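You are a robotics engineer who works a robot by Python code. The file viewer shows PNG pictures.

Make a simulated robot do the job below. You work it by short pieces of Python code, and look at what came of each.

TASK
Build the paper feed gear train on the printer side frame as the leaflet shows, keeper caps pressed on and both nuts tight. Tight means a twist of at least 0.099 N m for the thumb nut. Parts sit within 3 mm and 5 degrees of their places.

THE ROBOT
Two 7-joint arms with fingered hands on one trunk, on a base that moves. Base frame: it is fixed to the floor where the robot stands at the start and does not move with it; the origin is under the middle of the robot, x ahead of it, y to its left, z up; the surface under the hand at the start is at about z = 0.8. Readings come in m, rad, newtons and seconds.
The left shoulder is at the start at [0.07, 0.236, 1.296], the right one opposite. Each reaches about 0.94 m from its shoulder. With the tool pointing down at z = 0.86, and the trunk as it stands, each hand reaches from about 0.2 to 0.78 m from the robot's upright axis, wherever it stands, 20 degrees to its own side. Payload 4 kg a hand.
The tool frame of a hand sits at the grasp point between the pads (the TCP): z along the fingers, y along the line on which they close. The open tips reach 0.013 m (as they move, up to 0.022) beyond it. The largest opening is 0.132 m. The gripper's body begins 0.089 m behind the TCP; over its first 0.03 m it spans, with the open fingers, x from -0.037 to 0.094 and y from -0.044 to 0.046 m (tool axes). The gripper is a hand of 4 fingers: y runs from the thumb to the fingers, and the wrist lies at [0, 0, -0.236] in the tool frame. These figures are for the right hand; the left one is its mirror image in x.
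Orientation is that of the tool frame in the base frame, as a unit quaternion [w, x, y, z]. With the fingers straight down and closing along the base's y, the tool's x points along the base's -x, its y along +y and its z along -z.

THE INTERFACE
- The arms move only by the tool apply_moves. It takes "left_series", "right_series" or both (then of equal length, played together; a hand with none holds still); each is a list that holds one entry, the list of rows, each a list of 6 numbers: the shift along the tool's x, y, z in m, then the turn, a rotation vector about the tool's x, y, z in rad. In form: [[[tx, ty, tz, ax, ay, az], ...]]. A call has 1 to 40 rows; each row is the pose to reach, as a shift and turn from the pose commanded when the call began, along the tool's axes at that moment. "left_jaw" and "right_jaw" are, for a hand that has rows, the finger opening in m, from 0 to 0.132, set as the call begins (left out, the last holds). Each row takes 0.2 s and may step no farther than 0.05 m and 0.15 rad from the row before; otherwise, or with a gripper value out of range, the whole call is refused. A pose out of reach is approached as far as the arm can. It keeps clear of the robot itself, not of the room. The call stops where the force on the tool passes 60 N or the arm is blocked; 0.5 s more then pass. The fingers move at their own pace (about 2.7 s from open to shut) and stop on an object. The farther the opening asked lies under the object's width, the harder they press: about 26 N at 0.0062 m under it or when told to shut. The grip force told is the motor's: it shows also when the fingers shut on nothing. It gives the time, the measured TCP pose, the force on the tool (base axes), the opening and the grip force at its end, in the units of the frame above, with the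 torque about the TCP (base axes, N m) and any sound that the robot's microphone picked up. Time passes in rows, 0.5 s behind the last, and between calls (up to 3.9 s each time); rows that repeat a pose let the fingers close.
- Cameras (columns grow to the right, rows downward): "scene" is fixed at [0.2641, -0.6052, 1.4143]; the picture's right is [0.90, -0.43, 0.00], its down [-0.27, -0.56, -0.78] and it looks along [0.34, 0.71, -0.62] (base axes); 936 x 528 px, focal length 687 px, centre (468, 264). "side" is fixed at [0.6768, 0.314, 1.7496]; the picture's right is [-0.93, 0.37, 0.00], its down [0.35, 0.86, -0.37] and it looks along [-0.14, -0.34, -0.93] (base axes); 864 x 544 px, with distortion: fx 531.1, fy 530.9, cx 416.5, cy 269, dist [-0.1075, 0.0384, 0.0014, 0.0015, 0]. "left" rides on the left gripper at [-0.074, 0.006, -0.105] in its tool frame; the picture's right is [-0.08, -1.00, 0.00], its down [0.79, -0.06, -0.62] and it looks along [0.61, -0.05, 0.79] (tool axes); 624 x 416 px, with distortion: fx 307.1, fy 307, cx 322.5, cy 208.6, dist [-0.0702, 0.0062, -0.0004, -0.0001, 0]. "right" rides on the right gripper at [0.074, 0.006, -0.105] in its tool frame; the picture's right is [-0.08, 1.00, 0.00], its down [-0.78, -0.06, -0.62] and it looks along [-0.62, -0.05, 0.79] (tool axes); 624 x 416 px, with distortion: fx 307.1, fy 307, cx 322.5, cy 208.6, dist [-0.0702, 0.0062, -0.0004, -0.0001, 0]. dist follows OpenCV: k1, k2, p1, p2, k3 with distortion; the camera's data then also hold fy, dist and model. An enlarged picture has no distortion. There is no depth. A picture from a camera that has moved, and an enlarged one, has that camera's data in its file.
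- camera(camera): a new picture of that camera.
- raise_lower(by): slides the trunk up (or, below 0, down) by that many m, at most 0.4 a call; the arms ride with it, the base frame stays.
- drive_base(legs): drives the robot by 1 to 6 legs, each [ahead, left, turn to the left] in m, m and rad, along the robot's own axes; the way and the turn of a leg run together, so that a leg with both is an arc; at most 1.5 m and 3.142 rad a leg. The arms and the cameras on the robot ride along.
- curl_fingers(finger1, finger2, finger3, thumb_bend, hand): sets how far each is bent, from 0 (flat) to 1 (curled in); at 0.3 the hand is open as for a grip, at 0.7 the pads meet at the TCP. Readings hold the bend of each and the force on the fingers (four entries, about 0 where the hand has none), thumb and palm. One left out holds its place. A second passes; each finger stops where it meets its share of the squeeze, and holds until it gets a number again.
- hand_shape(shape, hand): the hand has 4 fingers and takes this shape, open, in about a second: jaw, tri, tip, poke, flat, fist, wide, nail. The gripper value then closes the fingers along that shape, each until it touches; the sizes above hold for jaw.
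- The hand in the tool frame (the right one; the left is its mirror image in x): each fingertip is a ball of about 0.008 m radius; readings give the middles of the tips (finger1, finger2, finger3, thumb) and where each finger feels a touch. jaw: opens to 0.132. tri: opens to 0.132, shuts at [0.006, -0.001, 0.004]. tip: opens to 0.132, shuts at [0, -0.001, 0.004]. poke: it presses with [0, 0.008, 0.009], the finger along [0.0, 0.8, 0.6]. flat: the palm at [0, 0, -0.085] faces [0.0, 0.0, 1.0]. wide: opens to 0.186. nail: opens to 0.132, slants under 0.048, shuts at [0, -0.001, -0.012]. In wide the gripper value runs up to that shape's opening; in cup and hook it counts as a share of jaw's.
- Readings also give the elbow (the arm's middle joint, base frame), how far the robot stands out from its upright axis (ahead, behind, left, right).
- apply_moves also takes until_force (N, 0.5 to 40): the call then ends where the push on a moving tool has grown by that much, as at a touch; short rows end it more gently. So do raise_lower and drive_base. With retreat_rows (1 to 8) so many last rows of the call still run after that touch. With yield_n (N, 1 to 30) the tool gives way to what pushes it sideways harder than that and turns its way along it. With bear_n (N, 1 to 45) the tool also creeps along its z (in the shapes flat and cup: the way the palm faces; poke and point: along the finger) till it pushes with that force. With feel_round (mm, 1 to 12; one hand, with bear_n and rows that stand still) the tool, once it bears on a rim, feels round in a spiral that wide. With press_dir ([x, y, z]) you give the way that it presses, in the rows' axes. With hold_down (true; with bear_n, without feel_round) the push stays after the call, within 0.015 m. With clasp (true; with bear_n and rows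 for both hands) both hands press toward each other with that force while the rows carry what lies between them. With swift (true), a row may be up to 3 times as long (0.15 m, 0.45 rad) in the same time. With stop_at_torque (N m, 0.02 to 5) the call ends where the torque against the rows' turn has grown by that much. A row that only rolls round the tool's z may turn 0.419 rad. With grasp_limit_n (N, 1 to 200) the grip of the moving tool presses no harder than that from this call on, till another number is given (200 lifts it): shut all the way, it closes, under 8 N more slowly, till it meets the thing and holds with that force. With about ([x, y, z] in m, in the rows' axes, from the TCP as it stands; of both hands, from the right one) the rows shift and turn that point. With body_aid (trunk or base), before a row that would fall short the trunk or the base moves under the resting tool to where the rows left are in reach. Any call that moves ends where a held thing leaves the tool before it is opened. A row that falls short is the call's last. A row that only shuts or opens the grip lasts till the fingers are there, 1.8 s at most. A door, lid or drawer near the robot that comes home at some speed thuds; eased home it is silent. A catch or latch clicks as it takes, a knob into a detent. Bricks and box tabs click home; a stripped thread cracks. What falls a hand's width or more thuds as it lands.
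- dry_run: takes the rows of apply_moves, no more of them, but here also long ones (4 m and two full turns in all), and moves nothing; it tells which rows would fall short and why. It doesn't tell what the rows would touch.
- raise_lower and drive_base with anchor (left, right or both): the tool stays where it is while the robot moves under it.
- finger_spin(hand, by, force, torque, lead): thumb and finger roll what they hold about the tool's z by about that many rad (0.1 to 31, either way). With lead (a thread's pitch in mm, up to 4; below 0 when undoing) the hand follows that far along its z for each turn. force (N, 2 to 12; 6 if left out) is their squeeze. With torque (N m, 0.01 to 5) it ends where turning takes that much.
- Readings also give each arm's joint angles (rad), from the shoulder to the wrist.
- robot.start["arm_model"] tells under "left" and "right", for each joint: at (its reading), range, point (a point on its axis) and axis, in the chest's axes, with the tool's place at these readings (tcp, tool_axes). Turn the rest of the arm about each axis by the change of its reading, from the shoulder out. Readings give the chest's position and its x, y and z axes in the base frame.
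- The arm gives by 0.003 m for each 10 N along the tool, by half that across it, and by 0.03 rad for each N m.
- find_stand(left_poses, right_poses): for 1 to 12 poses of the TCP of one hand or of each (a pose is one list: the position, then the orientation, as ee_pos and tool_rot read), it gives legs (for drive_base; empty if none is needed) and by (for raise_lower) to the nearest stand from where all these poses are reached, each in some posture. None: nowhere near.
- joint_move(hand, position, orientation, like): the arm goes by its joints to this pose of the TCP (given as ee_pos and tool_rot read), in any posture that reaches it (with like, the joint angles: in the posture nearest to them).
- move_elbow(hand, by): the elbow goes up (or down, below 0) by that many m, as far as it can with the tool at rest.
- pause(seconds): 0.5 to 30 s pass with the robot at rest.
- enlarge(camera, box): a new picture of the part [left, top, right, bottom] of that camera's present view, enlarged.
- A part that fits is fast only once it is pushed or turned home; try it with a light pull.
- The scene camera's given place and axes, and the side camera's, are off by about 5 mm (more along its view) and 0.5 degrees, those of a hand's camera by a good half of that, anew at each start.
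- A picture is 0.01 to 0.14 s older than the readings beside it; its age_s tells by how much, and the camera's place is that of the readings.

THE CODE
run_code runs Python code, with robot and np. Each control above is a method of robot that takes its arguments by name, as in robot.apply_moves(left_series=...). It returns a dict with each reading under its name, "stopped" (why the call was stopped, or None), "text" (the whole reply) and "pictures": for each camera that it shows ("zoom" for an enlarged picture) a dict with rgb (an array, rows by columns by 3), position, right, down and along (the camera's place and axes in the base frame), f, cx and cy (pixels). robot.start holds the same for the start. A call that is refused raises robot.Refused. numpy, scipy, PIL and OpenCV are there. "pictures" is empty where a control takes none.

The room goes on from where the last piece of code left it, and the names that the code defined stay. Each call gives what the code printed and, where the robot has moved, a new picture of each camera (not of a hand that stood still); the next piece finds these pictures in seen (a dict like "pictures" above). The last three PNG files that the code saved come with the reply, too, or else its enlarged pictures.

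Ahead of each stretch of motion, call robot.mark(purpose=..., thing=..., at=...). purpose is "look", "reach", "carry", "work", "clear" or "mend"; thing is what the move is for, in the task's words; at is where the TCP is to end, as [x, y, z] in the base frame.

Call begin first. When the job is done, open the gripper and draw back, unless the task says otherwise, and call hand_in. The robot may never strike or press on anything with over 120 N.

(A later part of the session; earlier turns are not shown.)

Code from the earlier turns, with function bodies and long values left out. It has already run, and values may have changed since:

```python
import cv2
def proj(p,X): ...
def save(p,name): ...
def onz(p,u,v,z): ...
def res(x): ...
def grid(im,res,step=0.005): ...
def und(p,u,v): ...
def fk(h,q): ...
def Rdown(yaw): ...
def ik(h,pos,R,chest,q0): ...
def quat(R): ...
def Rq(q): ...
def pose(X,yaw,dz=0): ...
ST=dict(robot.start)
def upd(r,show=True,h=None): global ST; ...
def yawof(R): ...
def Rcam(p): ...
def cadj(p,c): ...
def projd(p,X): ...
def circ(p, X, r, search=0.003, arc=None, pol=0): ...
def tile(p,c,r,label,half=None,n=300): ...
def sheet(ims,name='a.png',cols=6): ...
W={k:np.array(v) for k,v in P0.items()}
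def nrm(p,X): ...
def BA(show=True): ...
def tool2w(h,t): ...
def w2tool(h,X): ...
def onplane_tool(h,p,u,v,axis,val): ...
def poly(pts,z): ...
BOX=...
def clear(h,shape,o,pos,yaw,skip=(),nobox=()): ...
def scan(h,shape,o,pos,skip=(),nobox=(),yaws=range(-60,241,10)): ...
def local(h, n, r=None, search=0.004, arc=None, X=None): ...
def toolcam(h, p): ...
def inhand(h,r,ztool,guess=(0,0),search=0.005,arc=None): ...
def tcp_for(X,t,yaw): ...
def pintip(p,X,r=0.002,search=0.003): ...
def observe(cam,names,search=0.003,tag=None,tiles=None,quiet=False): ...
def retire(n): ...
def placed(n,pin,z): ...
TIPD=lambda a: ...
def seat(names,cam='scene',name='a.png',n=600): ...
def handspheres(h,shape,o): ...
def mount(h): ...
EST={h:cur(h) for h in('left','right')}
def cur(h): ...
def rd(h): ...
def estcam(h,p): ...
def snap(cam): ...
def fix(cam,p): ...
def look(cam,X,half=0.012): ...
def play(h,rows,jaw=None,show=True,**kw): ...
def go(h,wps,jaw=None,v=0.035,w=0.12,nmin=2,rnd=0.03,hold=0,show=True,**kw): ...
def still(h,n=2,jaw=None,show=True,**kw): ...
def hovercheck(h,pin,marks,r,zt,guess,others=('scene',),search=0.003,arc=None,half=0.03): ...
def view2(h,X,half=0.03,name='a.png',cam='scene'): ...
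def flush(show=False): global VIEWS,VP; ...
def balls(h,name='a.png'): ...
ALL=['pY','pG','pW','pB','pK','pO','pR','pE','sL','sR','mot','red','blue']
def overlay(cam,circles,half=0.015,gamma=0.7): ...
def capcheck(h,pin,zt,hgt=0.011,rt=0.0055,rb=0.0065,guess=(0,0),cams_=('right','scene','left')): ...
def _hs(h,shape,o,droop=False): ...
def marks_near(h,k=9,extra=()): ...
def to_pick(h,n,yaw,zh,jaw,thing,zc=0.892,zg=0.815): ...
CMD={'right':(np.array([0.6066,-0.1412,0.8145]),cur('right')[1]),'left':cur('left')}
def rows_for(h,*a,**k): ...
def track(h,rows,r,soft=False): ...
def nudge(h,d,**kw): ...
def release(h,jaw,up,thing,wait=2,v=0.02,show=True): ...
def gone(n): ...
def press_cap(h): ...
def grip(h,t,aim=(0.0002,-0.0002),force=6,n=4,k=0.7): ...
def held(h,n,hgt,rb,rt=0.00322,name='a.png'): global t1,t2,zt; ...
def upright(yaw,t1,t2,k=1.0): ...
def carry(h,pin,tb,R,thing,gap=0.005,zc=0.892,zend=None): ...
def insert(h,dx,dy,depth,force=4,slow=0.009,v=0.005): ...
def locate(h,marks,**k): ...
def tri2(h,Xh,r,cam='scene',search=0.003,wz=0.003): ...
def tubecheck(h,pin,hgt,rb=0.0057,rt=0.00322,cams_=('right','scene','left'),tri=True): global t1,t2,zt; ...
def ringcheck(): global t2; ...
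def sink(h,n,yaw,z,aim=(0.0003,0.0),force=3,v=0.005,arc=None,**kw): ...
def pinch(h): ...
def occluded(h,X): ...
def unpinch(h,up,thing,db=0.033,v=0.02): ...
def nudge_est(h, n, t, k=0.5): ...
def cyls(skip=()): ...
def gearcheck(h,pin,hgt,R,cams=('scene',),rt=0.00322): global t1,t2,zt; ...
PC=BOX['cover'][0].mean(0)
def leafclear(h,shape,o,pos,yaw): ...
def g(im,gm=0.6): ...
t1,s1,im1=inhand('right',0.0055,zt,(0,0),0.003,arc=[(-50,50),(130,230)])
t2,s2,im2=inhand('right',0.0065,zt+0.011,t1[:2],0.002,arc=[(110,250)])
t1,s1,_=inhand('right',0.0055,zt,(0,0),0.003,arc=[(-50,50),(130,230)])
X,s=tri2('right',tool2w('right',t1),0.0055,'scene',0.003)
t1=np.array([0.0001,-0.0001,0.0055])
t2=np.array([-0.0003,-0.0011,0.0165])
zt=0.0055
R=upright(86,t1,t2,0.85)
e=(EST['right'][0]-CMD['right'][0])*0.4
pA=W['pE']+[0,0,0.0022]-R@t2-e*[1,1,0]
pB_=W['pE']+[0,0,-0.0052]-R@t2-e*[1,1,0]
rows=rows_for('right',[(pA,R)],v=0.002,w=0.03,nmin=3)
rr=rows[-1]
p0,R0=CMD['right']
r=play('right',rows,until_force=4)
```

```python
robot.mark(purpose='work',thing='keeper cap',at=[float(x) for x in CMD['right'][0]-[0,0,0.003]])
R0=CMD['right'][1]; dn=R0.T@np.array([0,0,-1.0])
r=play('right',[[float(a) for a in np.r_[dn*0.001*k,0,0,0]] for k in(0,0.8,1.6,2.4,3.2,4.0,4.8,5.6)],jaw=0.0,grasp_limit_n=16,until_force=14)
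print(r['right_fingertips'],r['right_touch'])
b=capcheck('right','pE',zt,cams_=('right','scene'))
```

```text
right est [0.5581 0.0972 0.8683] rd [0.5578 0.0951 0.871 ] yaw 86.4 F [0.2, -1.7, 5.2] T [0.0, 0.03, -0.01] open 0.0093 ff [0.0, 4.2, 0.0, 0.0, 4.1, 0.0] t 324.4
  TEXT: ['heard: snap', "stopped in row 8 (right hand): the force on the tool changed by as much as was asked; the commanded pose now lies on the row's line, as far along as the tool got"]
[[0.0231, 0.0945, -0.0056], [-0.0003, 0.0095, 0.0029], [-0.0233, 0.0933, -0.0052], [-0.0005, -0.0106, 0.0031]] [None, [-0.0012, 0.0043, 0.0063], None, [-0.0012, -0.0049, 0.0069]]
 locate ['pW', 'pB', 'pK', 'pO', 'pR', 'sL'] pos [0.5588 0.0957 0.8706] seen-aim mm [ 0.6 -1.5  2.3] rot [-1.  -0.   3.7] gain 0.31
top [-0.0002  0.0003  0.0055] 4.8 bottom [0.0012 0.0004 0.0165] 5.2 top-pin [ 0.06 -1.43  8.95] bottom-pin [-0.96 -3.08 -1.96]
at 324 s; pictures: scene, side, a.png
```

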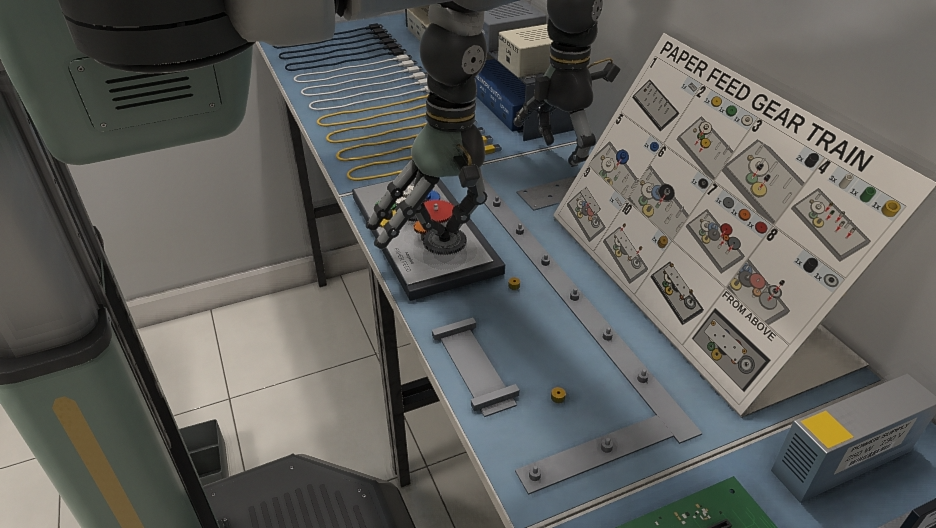

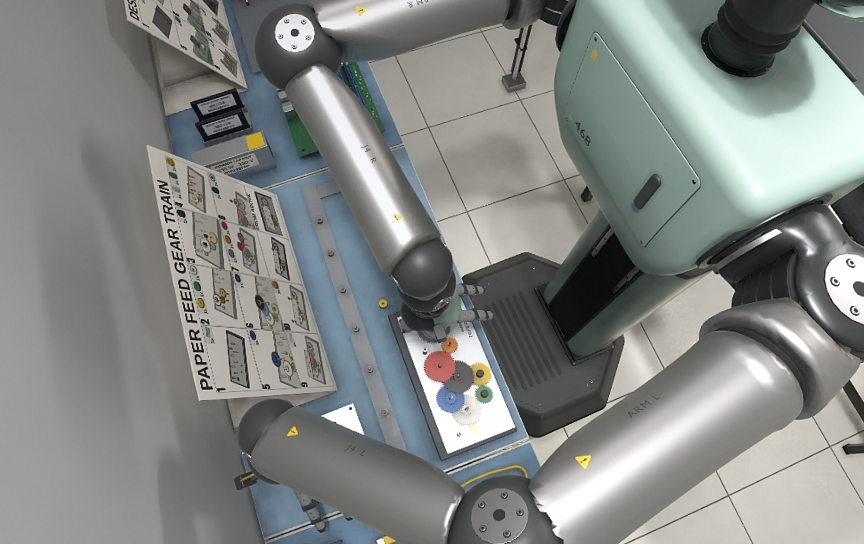

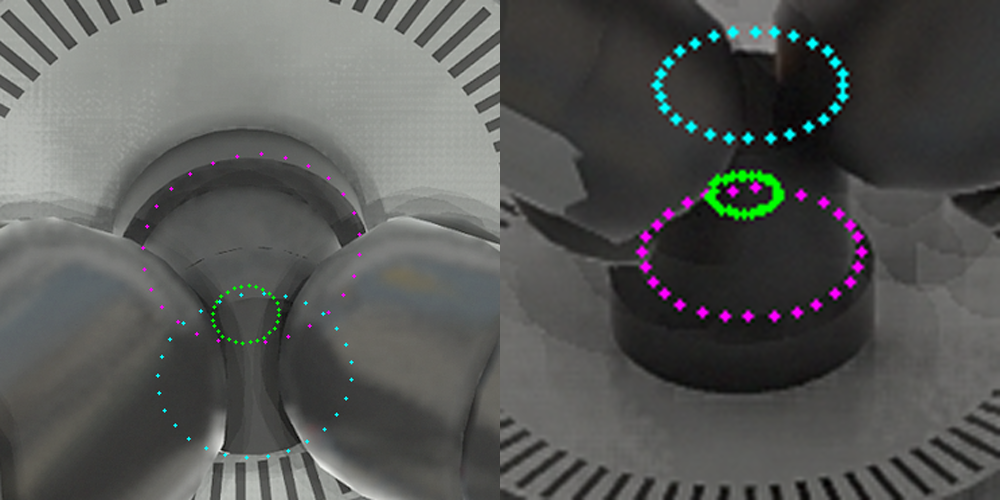

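```python
p0=CMD['right'][0].copy(); tgt=W['pE']+[0,0,0.0088]-CMD['right'][1]@np.array([0,-0.0004,0.0])
tgt[:2]=W['pE'][:2]-(CMD['right'][1]@np.array([0,-0.0004,0.005]))[:2]
print(p0,tgt)
r=play('right',[[0.0]*6]+rows_for('right',[(tgt,None)],v=0.0015,nmin=3),jaw=0.019,grasp_limit_n=6)
r=still('right',1,jaw=0.0,grasp_limit_n=7); print(r['right_fingertips'],r['right_touch'])
r=nudge('right',[(0,0,0.0032)],v=0.0008,until_force=3.5,hold=1); print(r['right_fingertips'],r['right_touch'],r.get('right_mean force'))
locate('right',[n for n in marks_near('right',11) if n!='pE'])
snap('right'); snap('scene'); pa=look('right',W['pE'],0.02); pb=look('scene',W['pE'],0.02)
save(np.hstack([g(pa['rgb']),g(pb['rgb'])[57:57+pa['rgb'].shape[0],150:780]]),'a.png')
```

```text
[0.5583 0.0967 0.869 ] [0.5579 0.0973 0.865 ]
right est [0.5579 0.0973 0.865 ] rd [0.5584 0.0958 0.8648] yaw 86.4 F [-0.4, -1.3, -0.3] T [0.02, -0.01, -0.02] open 0.0197 ff [0.0, 0.0, 0.1, 0.0, 0.1, 0.0] t 327.5
right est [0.5579 0.0973 0.865 ] rd [0.5583 0.0956 0.8646] yaw 86.4 F [-0.6, -0.2, 0.4] T [-0.03, -0.02, 0.0] open 0.0091 ff [0.0, 6.0, 0.0, 0.0, 6.0, 0.1] t 328.9
[[0.0229, 0.0929, -0.0025], [-0.0007, 0.0118, 0.0048], [-0.0233, 0.094, -0.0049], [0.0004, -0.0141, 0.0033]] [None, [-0.0009, 0.0063, 0.0051], None, [0.0007, -0.0074, 0.0039]]
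right est [0.5579 0.0973 0.8657] rd [0.5567 0.0952 0.8657] yaw 86.3 F [1.2, -0.8, -1.8] T [-0.02, -0.02, 0.0] open 0.0093 ff [0.0, 5.2, 0.0, 0.0, 6.4, 0.1] t 330.7
  TEXT: ["stopped in row 6 (right hand): the force on the tool changed by as much as was asked; the commanded pose now lies on the row's line, as far along as the tool got"]
[[0.0233, 0.0884, 0.0006], [-0.0005, 0.0105, 0.0052], [-0.0233, 0.0778, 0.0034], [0.0004, -0.0141, 0.0033]] [None, [-0.0016, 0.0058, 0.0037], None, [-0.0011, -0.008, 0.0053]] None
 locate ['pO', 'pR', 'pK', 'pB', 'pW'] pos [0.5576 0.0964 0.8655] seen-aim mm [-0.3 -0.9 -0.2] rot [0.2 0.3 1.2] gain 0.30
at 331 s; pictures: scene, right, side, a.png
```

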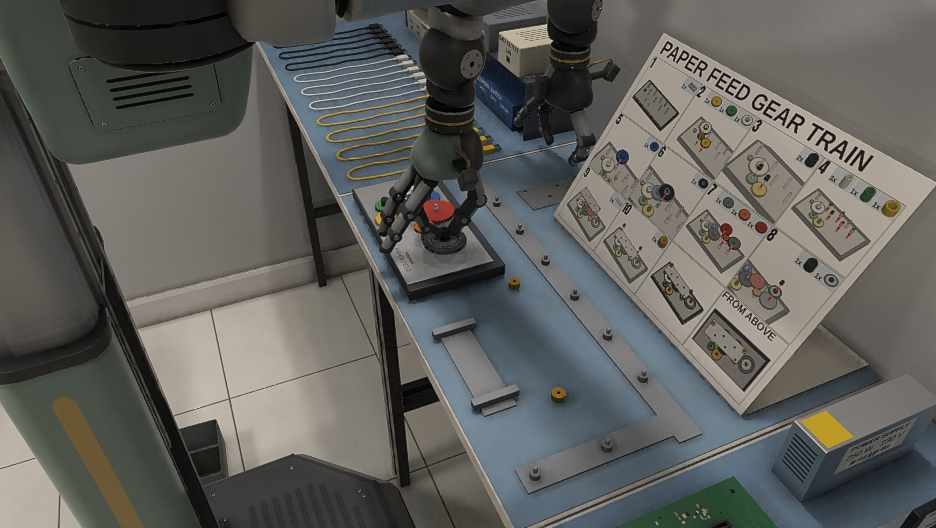

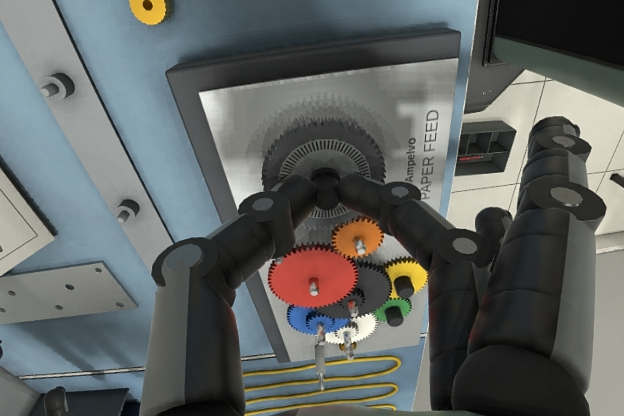

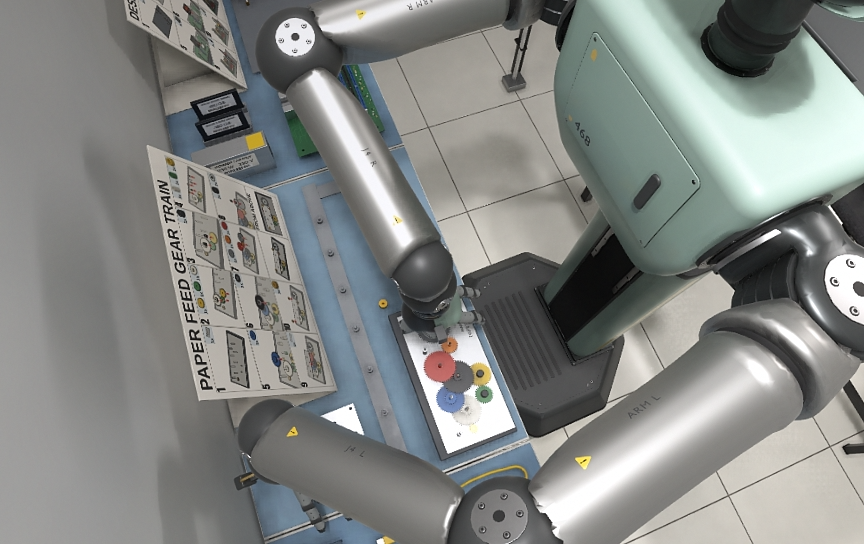

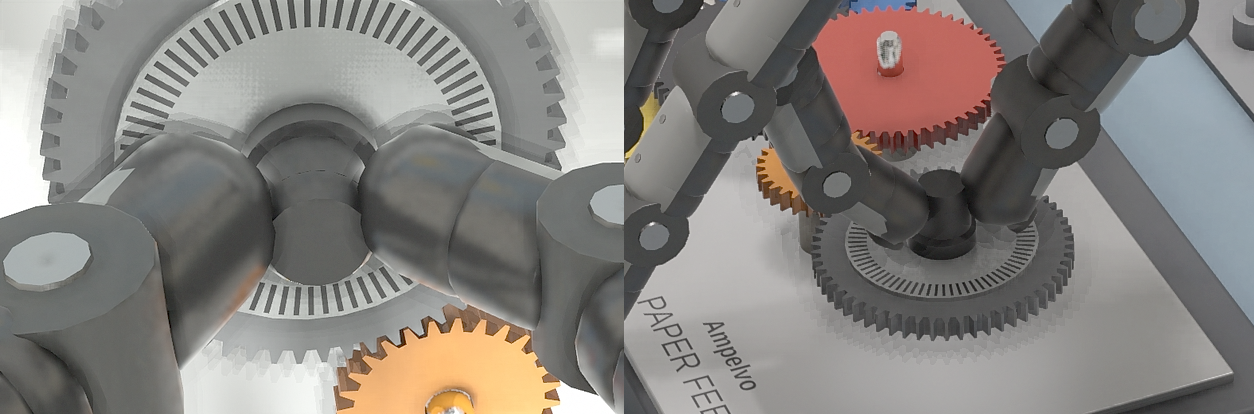

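```python
p0=CMD['right'][0].copy(); robot.mark(purpose='clear',thing='keeper cap',at=[float(x) for x in p0+[0,0,0.035]])
r=play('right',[[0.0]*6]*2+rows_for('right',[(p0+[0,0,0.035],86)],v=0.02),jaw=0.028)
ALL.remove('pE'); W['cap2']=np.r_[W['pE'][:2],0.8625]
locate('right',marks_near('right'))
snap('scene'); snap('right'); pa=look('right',W['pE'],0.02); pb=look('scene',W['pE'],0.02)
save(np.hstack([g(pa['rgb']),g(pb['rgb'])[57:57+pa['rgb'].shape[0],150:780]]),'a.png')
def reach(h,pos,yaw):
    p0,R0=CMD[h]; y0=yawof(R0)
    n=max(1,int(abs(yaw-y0)/60)+1)
    rows=[]
    for k in range(1,n+1):
        p=p0+(np.array(pos)-p0)*k/n; p[2]=max(p[2],0.9) if k<n else p[2]; R=Rdown(np.radians(y0+(yaw-y0)*k/n))
        rows.append([float(a) for a in np.r_[R0.T@(p-p0),0,0,-np.radians((yaw-y0)*k/n)]])
    tx=robot.dry_run(**{h+'_series':[rows]})['text']; return tx.split('\n')[0][:170]
for yaw in (0,45,90,135): print('R sL',yaw,reach('right',[*W['sL'][:2],0.868],yaw))
for yaw in (-90,-45,0,45,90): print('L nutA',yaw,reach('left',[*W['nutA'][:2],0.815],yaw))
DROOP=True
scan('right','tip',0.028,[*W['nutA'][:2],0.815],skip=('nutA',))
scan('right','tip',0.028,[*W['nutB'][:2],0.815],skip=('nutB',))
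```

```text
right est [0.5579 0.097  0.9006] rd [0.5566 0.0953 0.9009] yaw 85.7 F [0.7, -0.4, 0.9] T [0.04, -0.02, -0.02] open 0.0274 ff [0.0, 0.0, 0.1, 0.0, 0.0, 0.0] t 333.8
 locate ['pO', 'pR', 'pK', 'pB', 'pW', 'sL'] pos [0.5575 0.0969 0.9007] seen-aim mm [-0.4 -0.2  0.1] rot [-1.1  0.2 -5.4] gain 0.26
R sL 0 every row is in reach
R sL 45 every row is in reach
R sL 90 every row is in reach
R sL 135 every row is in reach
L nutA -90 left hand would fall short: row 2 (row 2: the arm would meet the other arm; short by 0.036 m and 0.175 rad; another posture of the arm reaches the last pose; with body_ai
L nutA -45 left hand would fall short: row 1 (row 1: the arm would meet the other arm; short by 0.012 m and 0.035 rad; the last pose is in reach with the trunk moved by -0.5 m; with
L nutA 0 left hand would fall short: row 1 (row 1: the arm would meet the other arm; short by 0.012 m and 0.0 rad; the last pose is in reach with the trunk moved by -0.5 m; with b
L nutA 45 left hand would fall short: row 1 (row 1: the arm would meet the other arm; short by 0.024 m and 0.07 rad; the last pose is in reach with the trunk moved by 0.05 m; with 
L nutA 90 left hand would fall short: row 2 (row 2: the arm would meet the other arm; short by 0.008 m and 0.035 rad; the last pose is in reach with the trunk moved by -0.5 m; with
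right tip -60:-1strip1 -50:-1strip1 -40:-1strip1 -30:-1strip1 -20:-9base -10:-9base 0:-9base 10:-10grey 20:-10grey 30:-10grey 40:-10grey 50:-10grey 60:-10grey 70:-9base 80:-9base 90:-1base 100:0rail2 110:6 120:7 130:2rail2 140:3rail2 150:2base 160:-3base 170:-7base 180:-8base 190:-8base 200:-7base 210:-9pg1 220:-2base 230:-1strip1 240:-8pg1
right tip -60:5 -50:10 -40:15 -30:23 -20:32 -10:26 0:12 10:1rest 20:-1rest 30:-1rest 40:-1rest 50:-7rail1 60:-4rail1 70:-1rest 80:-3rail1 90:-8rail1 100:1rest 110:7 120:-0strip2 130:-1strip2 140:-1strip2 150:-1strip2 160:-1strip2 170:-9peg2 180:-4peg2 190:-1strip2 200:-6peg2 210:-9peg2 220:-1strip2 230:-1strip2 240:2strip2
at 334 s; pictures: scene, right, side, a.png
```

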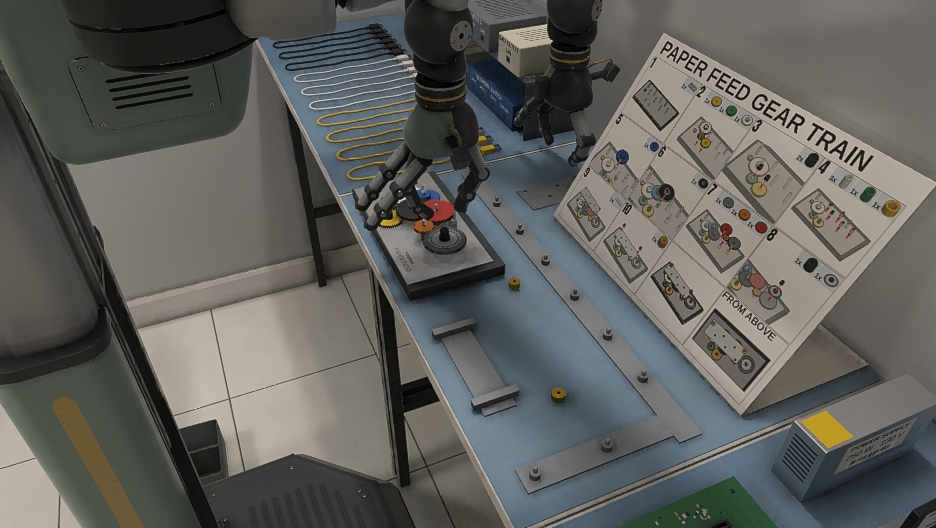

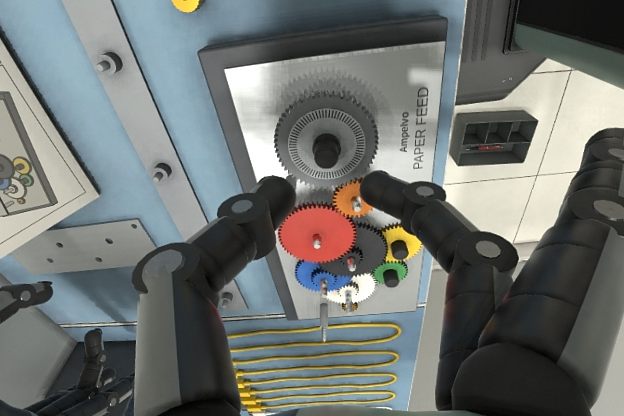

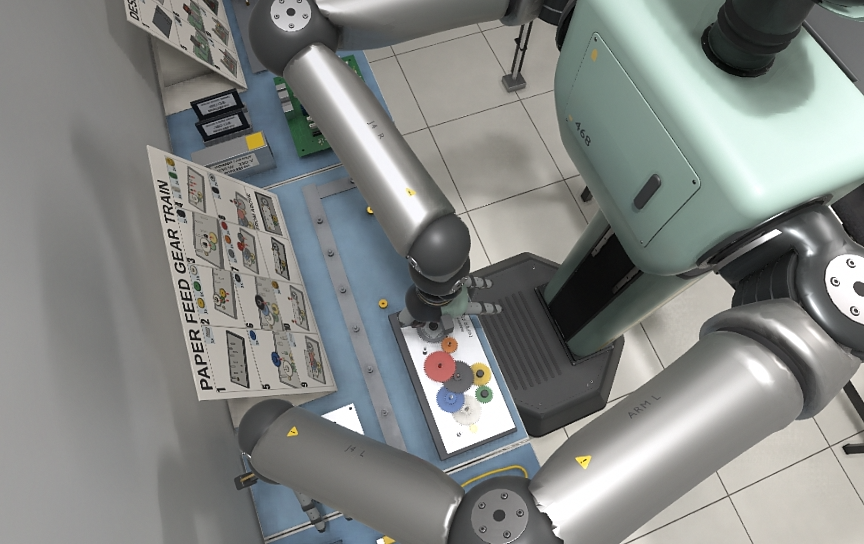

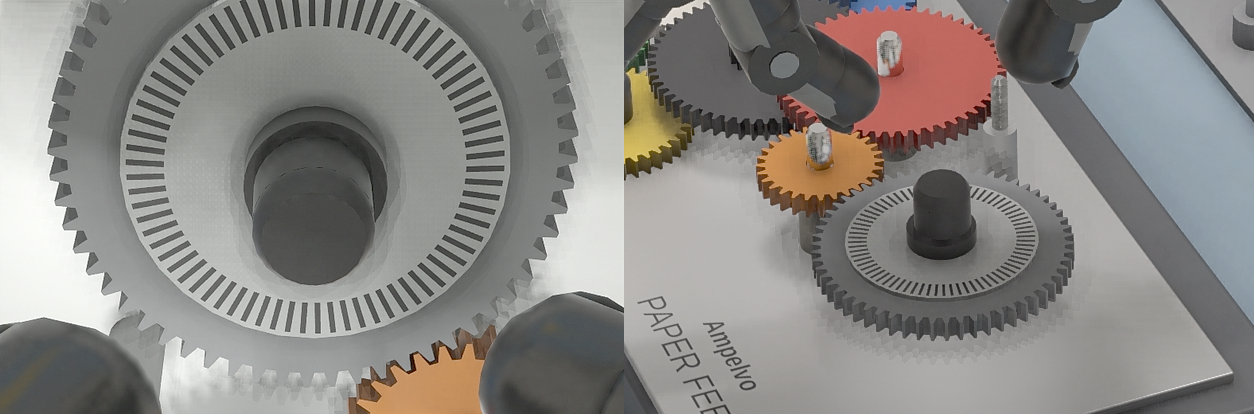

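```python
robot.mark(purpose='reach',thing='thumb nut',at=[float(W['nutA'][0]),float(W['nutA'][1]),0.815])
go('right',[([W['nutA'][0],W['nutA'][1],0.90],116)],v=0.045)
locate('right',marks_near('right'))
HOLES=['ha','hb','hc','hd','he','hf','hg']
locate('left',HOLES)
def edge(p,A,B,z,rng=0.003,n=40):
    # fit a straight edge near the segment A-B (xy) in the plane z; returns two points
    A=np.array(A[:2]); B=np.array(B[:2]); d=(B-A)/np.linalg.norm(B-A); nn=np.array([-d[1],d[0]])
    im=cv2.GaussianBlur(p['rgb'].astype(np.float32),(0,0),1.0); s=np.linspace(0,1,n); o=np.arange(-rng,rng,0.00005)
    P=A+(B-A)*s[:,None,None]+nn*o[None,:,None]; P=np.concatenate([P,np.full(P.shape[:2]+(1,),z)],-1)
    uv=proj(p,P).astype(np.float32); v=cv2.remap(im,uv[...,0],uv[...,1],cv2.INTER_LINEAR); gr=np.linalg.norm(v[:,4:]-v[:,:-4],axis=-1)
    off=o[2:-2][gr.argmax(1)]; w=np.ones(n,bool)
    for _ in range(4):
        c=np.polyfit(s[w],off[w],1); res=off-np.polyval(c,s); w=np.abs(res)<max(2*np.median(np.abs(res)),0.00008)
    return A+nn*c[1],B+nn*(c[0]+c[1]),float(np.std(res[w])),int(w.sum())
snap('left'); z=0.8021; C=BOX['cover'][0]
p=look('left',[0.83,0.19,z],0.07)
E={}
E['thumb']=edge(p,C[0]+(C[3]-C[0])*0.45,C[0]+(C[3]-C[0])*0.85,z); E['finger']=edge(p,C[1]+(C[2]-C[1])*0.1,C[1]+(C[2]-C[1])*0.85,z)
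p2=look('left',[0.74,0.2,z],0.04); E['near']=edge(p2,C[0]+(C[1]-C[0])*0.4,C[0]+(C[1]-C[0])*0.95,z)
for k,v in E.items(): print(k,v)
save(np.hstack([p['rgb'],p2['rgb']]),'a.png')
# pattern fit: holes -> pins
MAP={'ha':'sR','hg':'sL','hb':'pO','hc':'pR','hd':'pK','he':'pB','hf':'pW'}
def fit2(A,B):
    a=A.mean(0); b=B.mean(0); H=(A-a).T@(B-b); th=np.arctan2(H[0,1]-H[1,0],H[0,0]+H[1,1]); R=np.array([[np.cos(th),-np.sin(th)],[np.sin(th),np.cos(th)]])
    return th,R,b-R@a,(A-a)@R.T+b-B
th,R2,tt,res=fit2(np.array([W[k][:2] for k in MAP]),np.array([W[v][:2] for v in MAP.values()])); print(np.degrees(th),np.round(res*1000,2),R2@PC+tt)
```

```text
right est [0.6221 0.0137 0.9   ] rd [0.6223 0.0118 0.9024] yaw 116.1 F [-0.5, -1.0, 0.4] T [-0.02, -0.04, 0.02] open 0.0274 ff [0.1, 0.1, 0.1, 0.0, 0.1, 0.0] t 336.0
 locate ['nutA', 'sR', 'pO', 'pR', 'pK', 'pB', 'pW', 'mot'] pos [0.6219 0.0125 0.902 ] seen-aim mm [-0.2 -1.2  2. ] rot [-1.5 -1.8  1.1] gain 0.30
 locate ['ha', 'hb', 'hc', 'hd', 'he', 'hf'] pos [0.8201 0.226  0.8496] seen-aim mm [-0.2  0.5 -0.2] rot [-3.2  1.7  2.4] gain 0.34
thumb (array([0.8122, 0.1619]), array([0.8783, 0.1614]), 7.052352610808039e-05, 34)
finger (array([0.7548, 0.2191]), array([0.8788, 0.2182]), 3.729245814783593e-05, 28)
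near (array([0.7365, 0.1852]), array([0.7368, 0.2161]), 5.818521400853749e-05, 34)
88.49812494306659 [[ 0.01  0.02]
 [ 0.11  0.01]
 [ 0.01  0.04]
 [ 0.07  0.02]
 [ 0.05  0.05]
 [-0.16 -0.15]
 [-0.09  0.01]] [0.5683 0.2083]
at 336 s; pictures: scene, right, side, a.png
```

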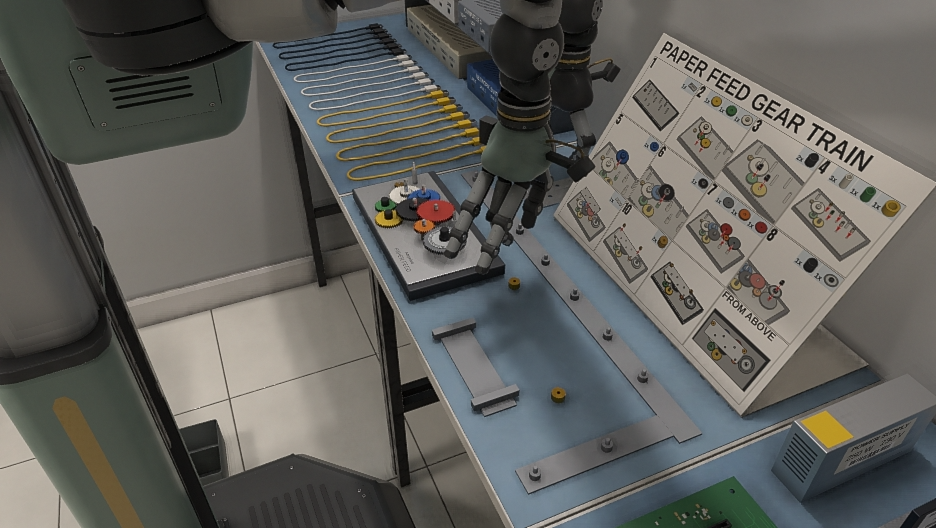

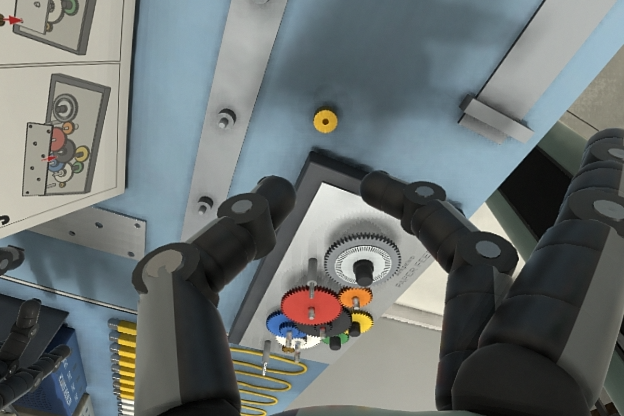

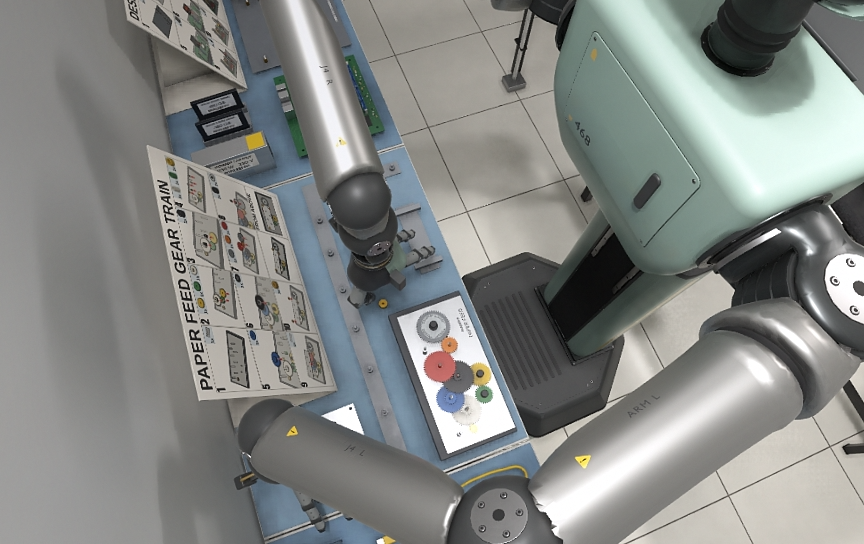

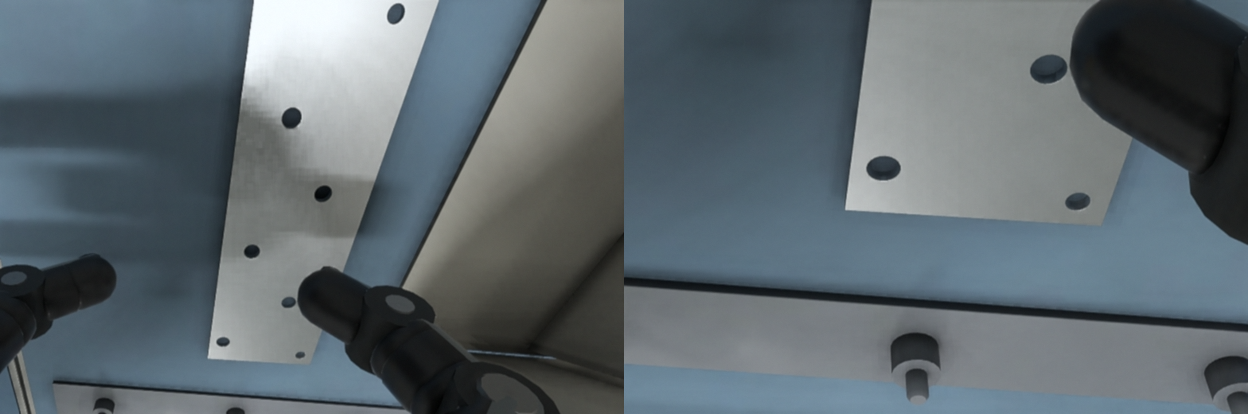

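```python
PC=np.array([0.8200,0.1902]); PY=-0.42
for dy,z in ((0.035,0.85),(0.027,0.834),(0.018,0.818),(0.008,0.812),(0.0,0.807),(0,0.80)): print(dy,z,leafclear('left','nail',0.052,[PC[0],PC[1]+dy,z],0))
robot.mark(purpose='reach',thing='cover plate',at=[float(PC[0]),float(PC[1]),0.80])
go('left',[([PC[0],PC[1]+0.02,0.818],PY),([PC[0],PC[1]+0.0002,0.8075],PY)],jaw=0.0525,v=0.008,rnd=0.01,until_force=3)
locate('left',HOLES); print(ST['left_fingertips'],ST['left_bend'],'plate centre in tool',w2tool('left',[*PC,0.8021]))
snap('left'); a=look('left',tool2w('left',[0,0,0.0]),0.04)
f1=look('left',tool2w('left',[0,0.03,0.0]),0.012); f2=look('left',tool2w('left',[0,-0.03,0.0]),0.012)
save(np.hstack([g(a['rgb']),g(f1['rgb']),g(f2['rgb'])]),'a.png')
```

```text
0.035 0.85 (np.float64(18.9), np.float64(68.0))
0.027 0.834 (np.float64(13.0), np.float64(50.2))
0.018 0.818 (np.float64(10.9), np.float64(31.8))
0.008 0.812 (np.float64(7.9), np.float64(21.8))
0.0 0.807 (np.float64(5.5), np.float64(13.9))
0 0.8 (np.float64(8.1), np.float64(7.6))
left est [0.82   0.1904 0.8075] rd [0.8201 0.1896 0.8092] yaw -0.3 F [-0.4, 0.5, -0.2] T [0.01, -0.02, -0.01] open 0.0522 ff [0.0, 0.0, 0.0, 0.0, 0.0, 0.0] t 338.8
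 locate ['ha', 'hb', 'hc', 'hd', 'he', 'hf'] pos [0.8199 0.19   0.8089] seen-aim mm [-0.1 -0.4  1.4] rot [-4.1  2.7  2.7] gain 0.29
[[-0.0224, 0.1034, -0.0113], [-0.0001, 0.0333, -0.0077], [0.023, 0.0995, -0.009], [0.0002, -0.0361, -0.0095]] [0.01, 0.57, 0.03, 0.42] plate centre in tool [-0.0001  0.0002  0.0068]
at 339 s; pictures: scene, left, side, a.png
```

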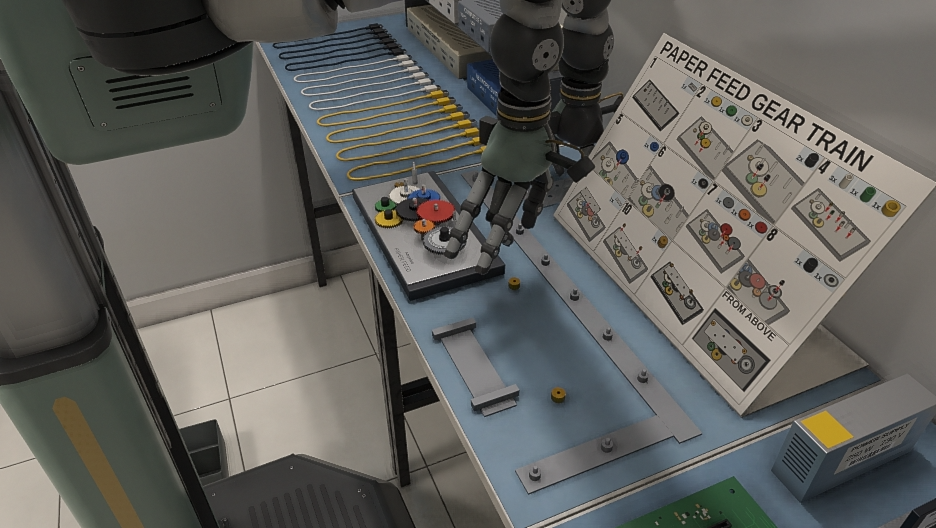

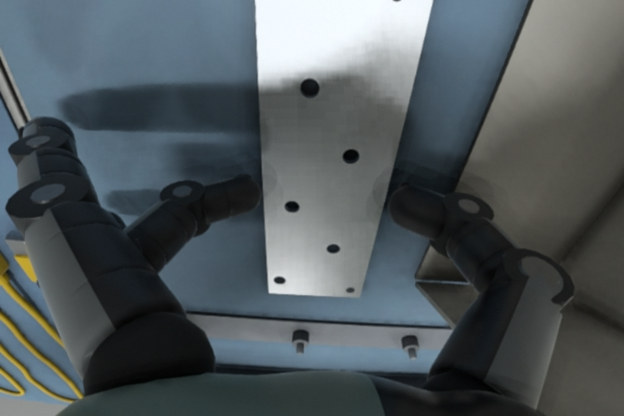

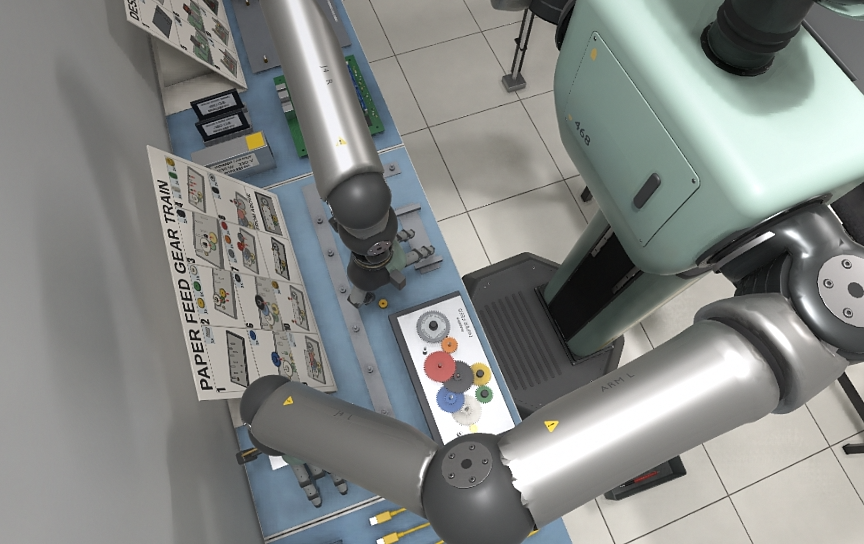

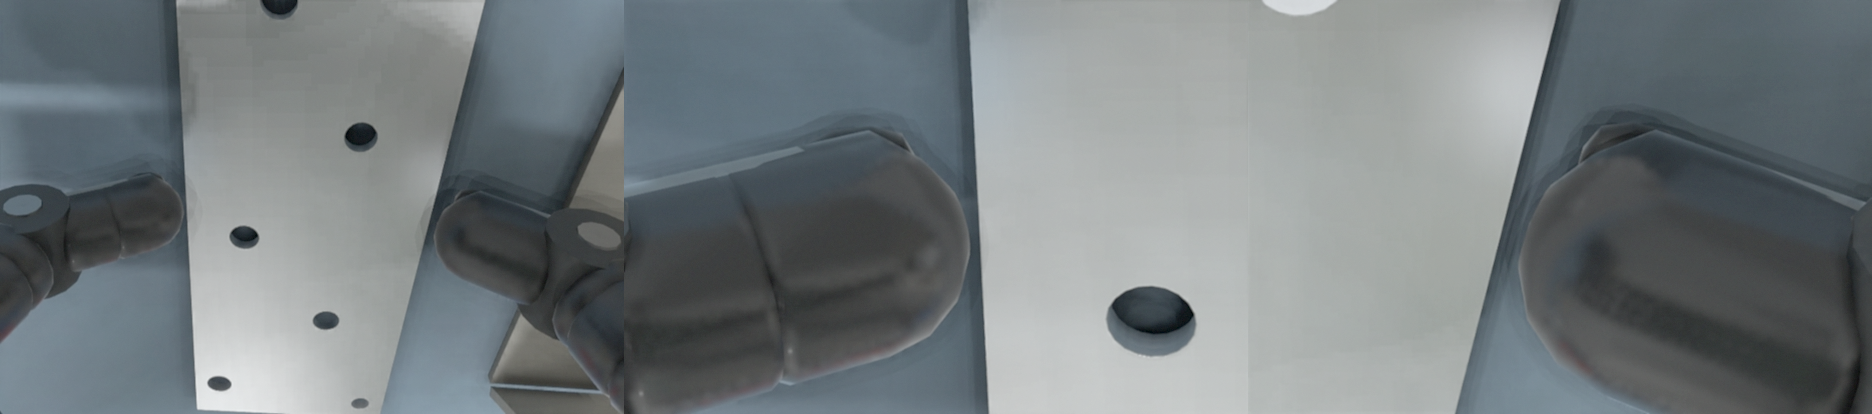

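```python
p0=CMD['left'][0].copy()
r=go('left',[([p0[0],PC[1]-0.0000,0.7975],None)],v=0.0015,until_force=4)
locate('left',HOLES); print(ST['left_fingertips'],ST['left_touch'],'plate centre in tool',w2tool('left',[*PC,0.8021]))
snap('left'); a=look('left',tool2w('left',[0,0,0.0]),0.04)
f1=look('left',tool2w('left',[0,0.03,0.0]),0.012); f2=look('left',tool2w('left',[0,-0.03,0.0]),0.012)
save(np.hstack([g(a['rgb']),g(f1['rgb']),g(f2['rgb'])]),'a.png')
```

```text
left est [0.82   0.1902 0.8014] rd [0.822  0.1901 0.8014] yaw -0.5 F [0.4, -0.6, 0.7] T [0.01, 0.0, 0.0] open 0.0521 ff [0.0, 0.1, 0.0, 0.0, 0.6, 0.0] t 340.9
  TEXT: ["stopped in row 8 (left hand): the force on the tool changed by as much as was asked; the commanded pose now lies on the row's line, as far along as the tool got"]
 locate ['ha', 'hb', 'hc', 'hd', 'he', 'hf'] pos [0.8205 0.19   0.8011] seen-aim mm [ 0.5 -0.2 -0.3] rot [-4.6  0.8  1.3] gain 0.25
[[-0.0224, 0.1034, -0.0113], [0.0004, 0.0352, -0.0081], [0.023, 0.0995, -0.009], [0.0002, -0.0361, -0.0095]] [None, None, None, [-0.0011, -0.0315, -0.0001]] plate centre in tool [ 0.0005  0.0002 -0.001 ]
at 341 s; pictures: scene, left, side, a.png
```

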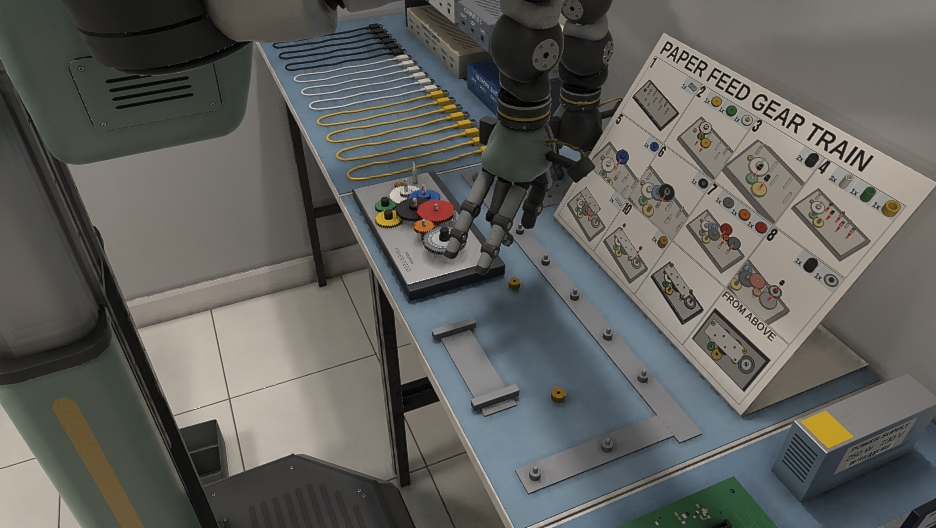

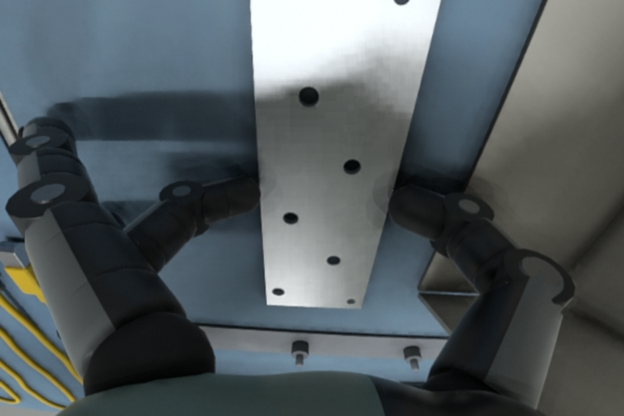

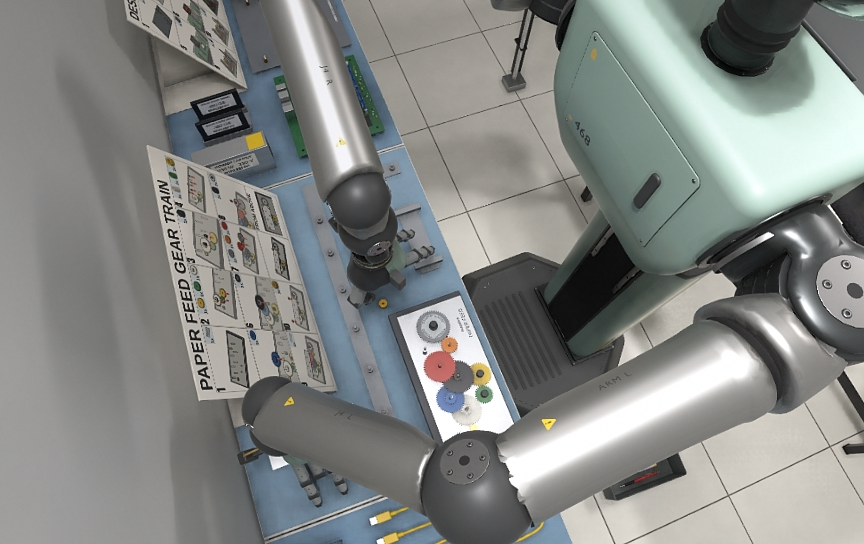

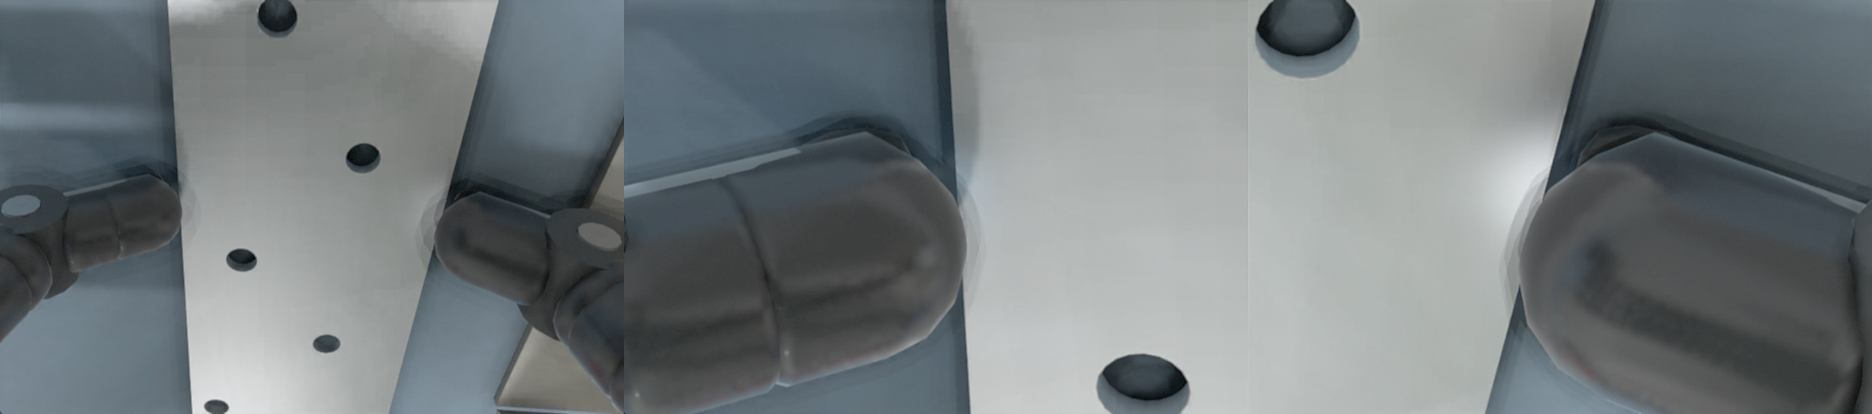

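```python
r=play('left',[[0,0,0.001,0,0,0],[0,0,0.002,0,0,0]]); print(r['left_fingertips'],r['left_touch'])
if np.linalg.norm(r['left_contact_force'])<12:
    r=play('left',[[0,0,0.001,0,0,0]]*4,jaw=0.0,grasp_limit_n=7); print(r['left_fingertips'],r['left_touch'],r['left_gripper_force'])
locate('left',HOLES); print('plate centre in tool',w2tool('left',[*PC,0.8021]))
snap('left'); a=look('left',tool2w('left',[0,0,0.0]),0.04)
f1=look('left',tool2w('left',[0,0.03,0.0]),0.012); f2=look('left',tool2w('left',[0,-0.03,0.0]),0.012)
save(np.hstack([g(a['rgb']),g(f1['rgb']),g(f2['rgb'])]),'a.png')
```

```text
left est [0.8201 0.1902 0.7993] rd [0.8219 0.1902 0.8012] yaw -0.3 F [-0.5, -0.9, 5.0] T [-0.07, -0.02, 0.05] open 0.0521 ff [0.0, 1.1, 0.1, 0.0, 3.4, 0.0] t 341.4
[[-0.0224, 0.1034, -0.0113], [0.0004, 0.0352, -0.0081], [0.023, 0.0995, -0.009], [0.0, -0.0352, -0.0105]] [None, [-0.0001, 0.0319, 0.001], None, [0.0006, -0.032, 0.0009]]
left est [0.8201 0.1902 0.7983] rd [0.8215 0.19   0.7986] yaw -0.5 F [-0.1, 1.5, 4.5] T [0.27, 0.0, -0.01] open 0.0487 ff [1.8, 3.8, 1.7, 0.0, 5.4, 0.0] t 342.7
[[-0.0234, 0.0959, -0.007], [0.0005, 0.032, -0.011], [0.0224, 0.097, -0.0066], [0.0002, -0.0344, -0.0107]] [[-0.0241, 0.0957, 0.0002], [0.0002, 0.028, -0.0027], [0.0233, 0.0965, -0.0001], [0.0008, -0.029, -0.0028]] 6.6
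 locate ['ha', 'hb', 'hc', 'hd', 'he', 'hf'] pos [0.8205 0.1901 0.7995] seen-aim mm [ 0.4 -0.   1.1] rot [-5.  -0.4  2.2] gain 0.24
plate centre in tool [ 0.0005  0.     -0.0026]
at 343 s; pictures: scene, left, side, a.png
```

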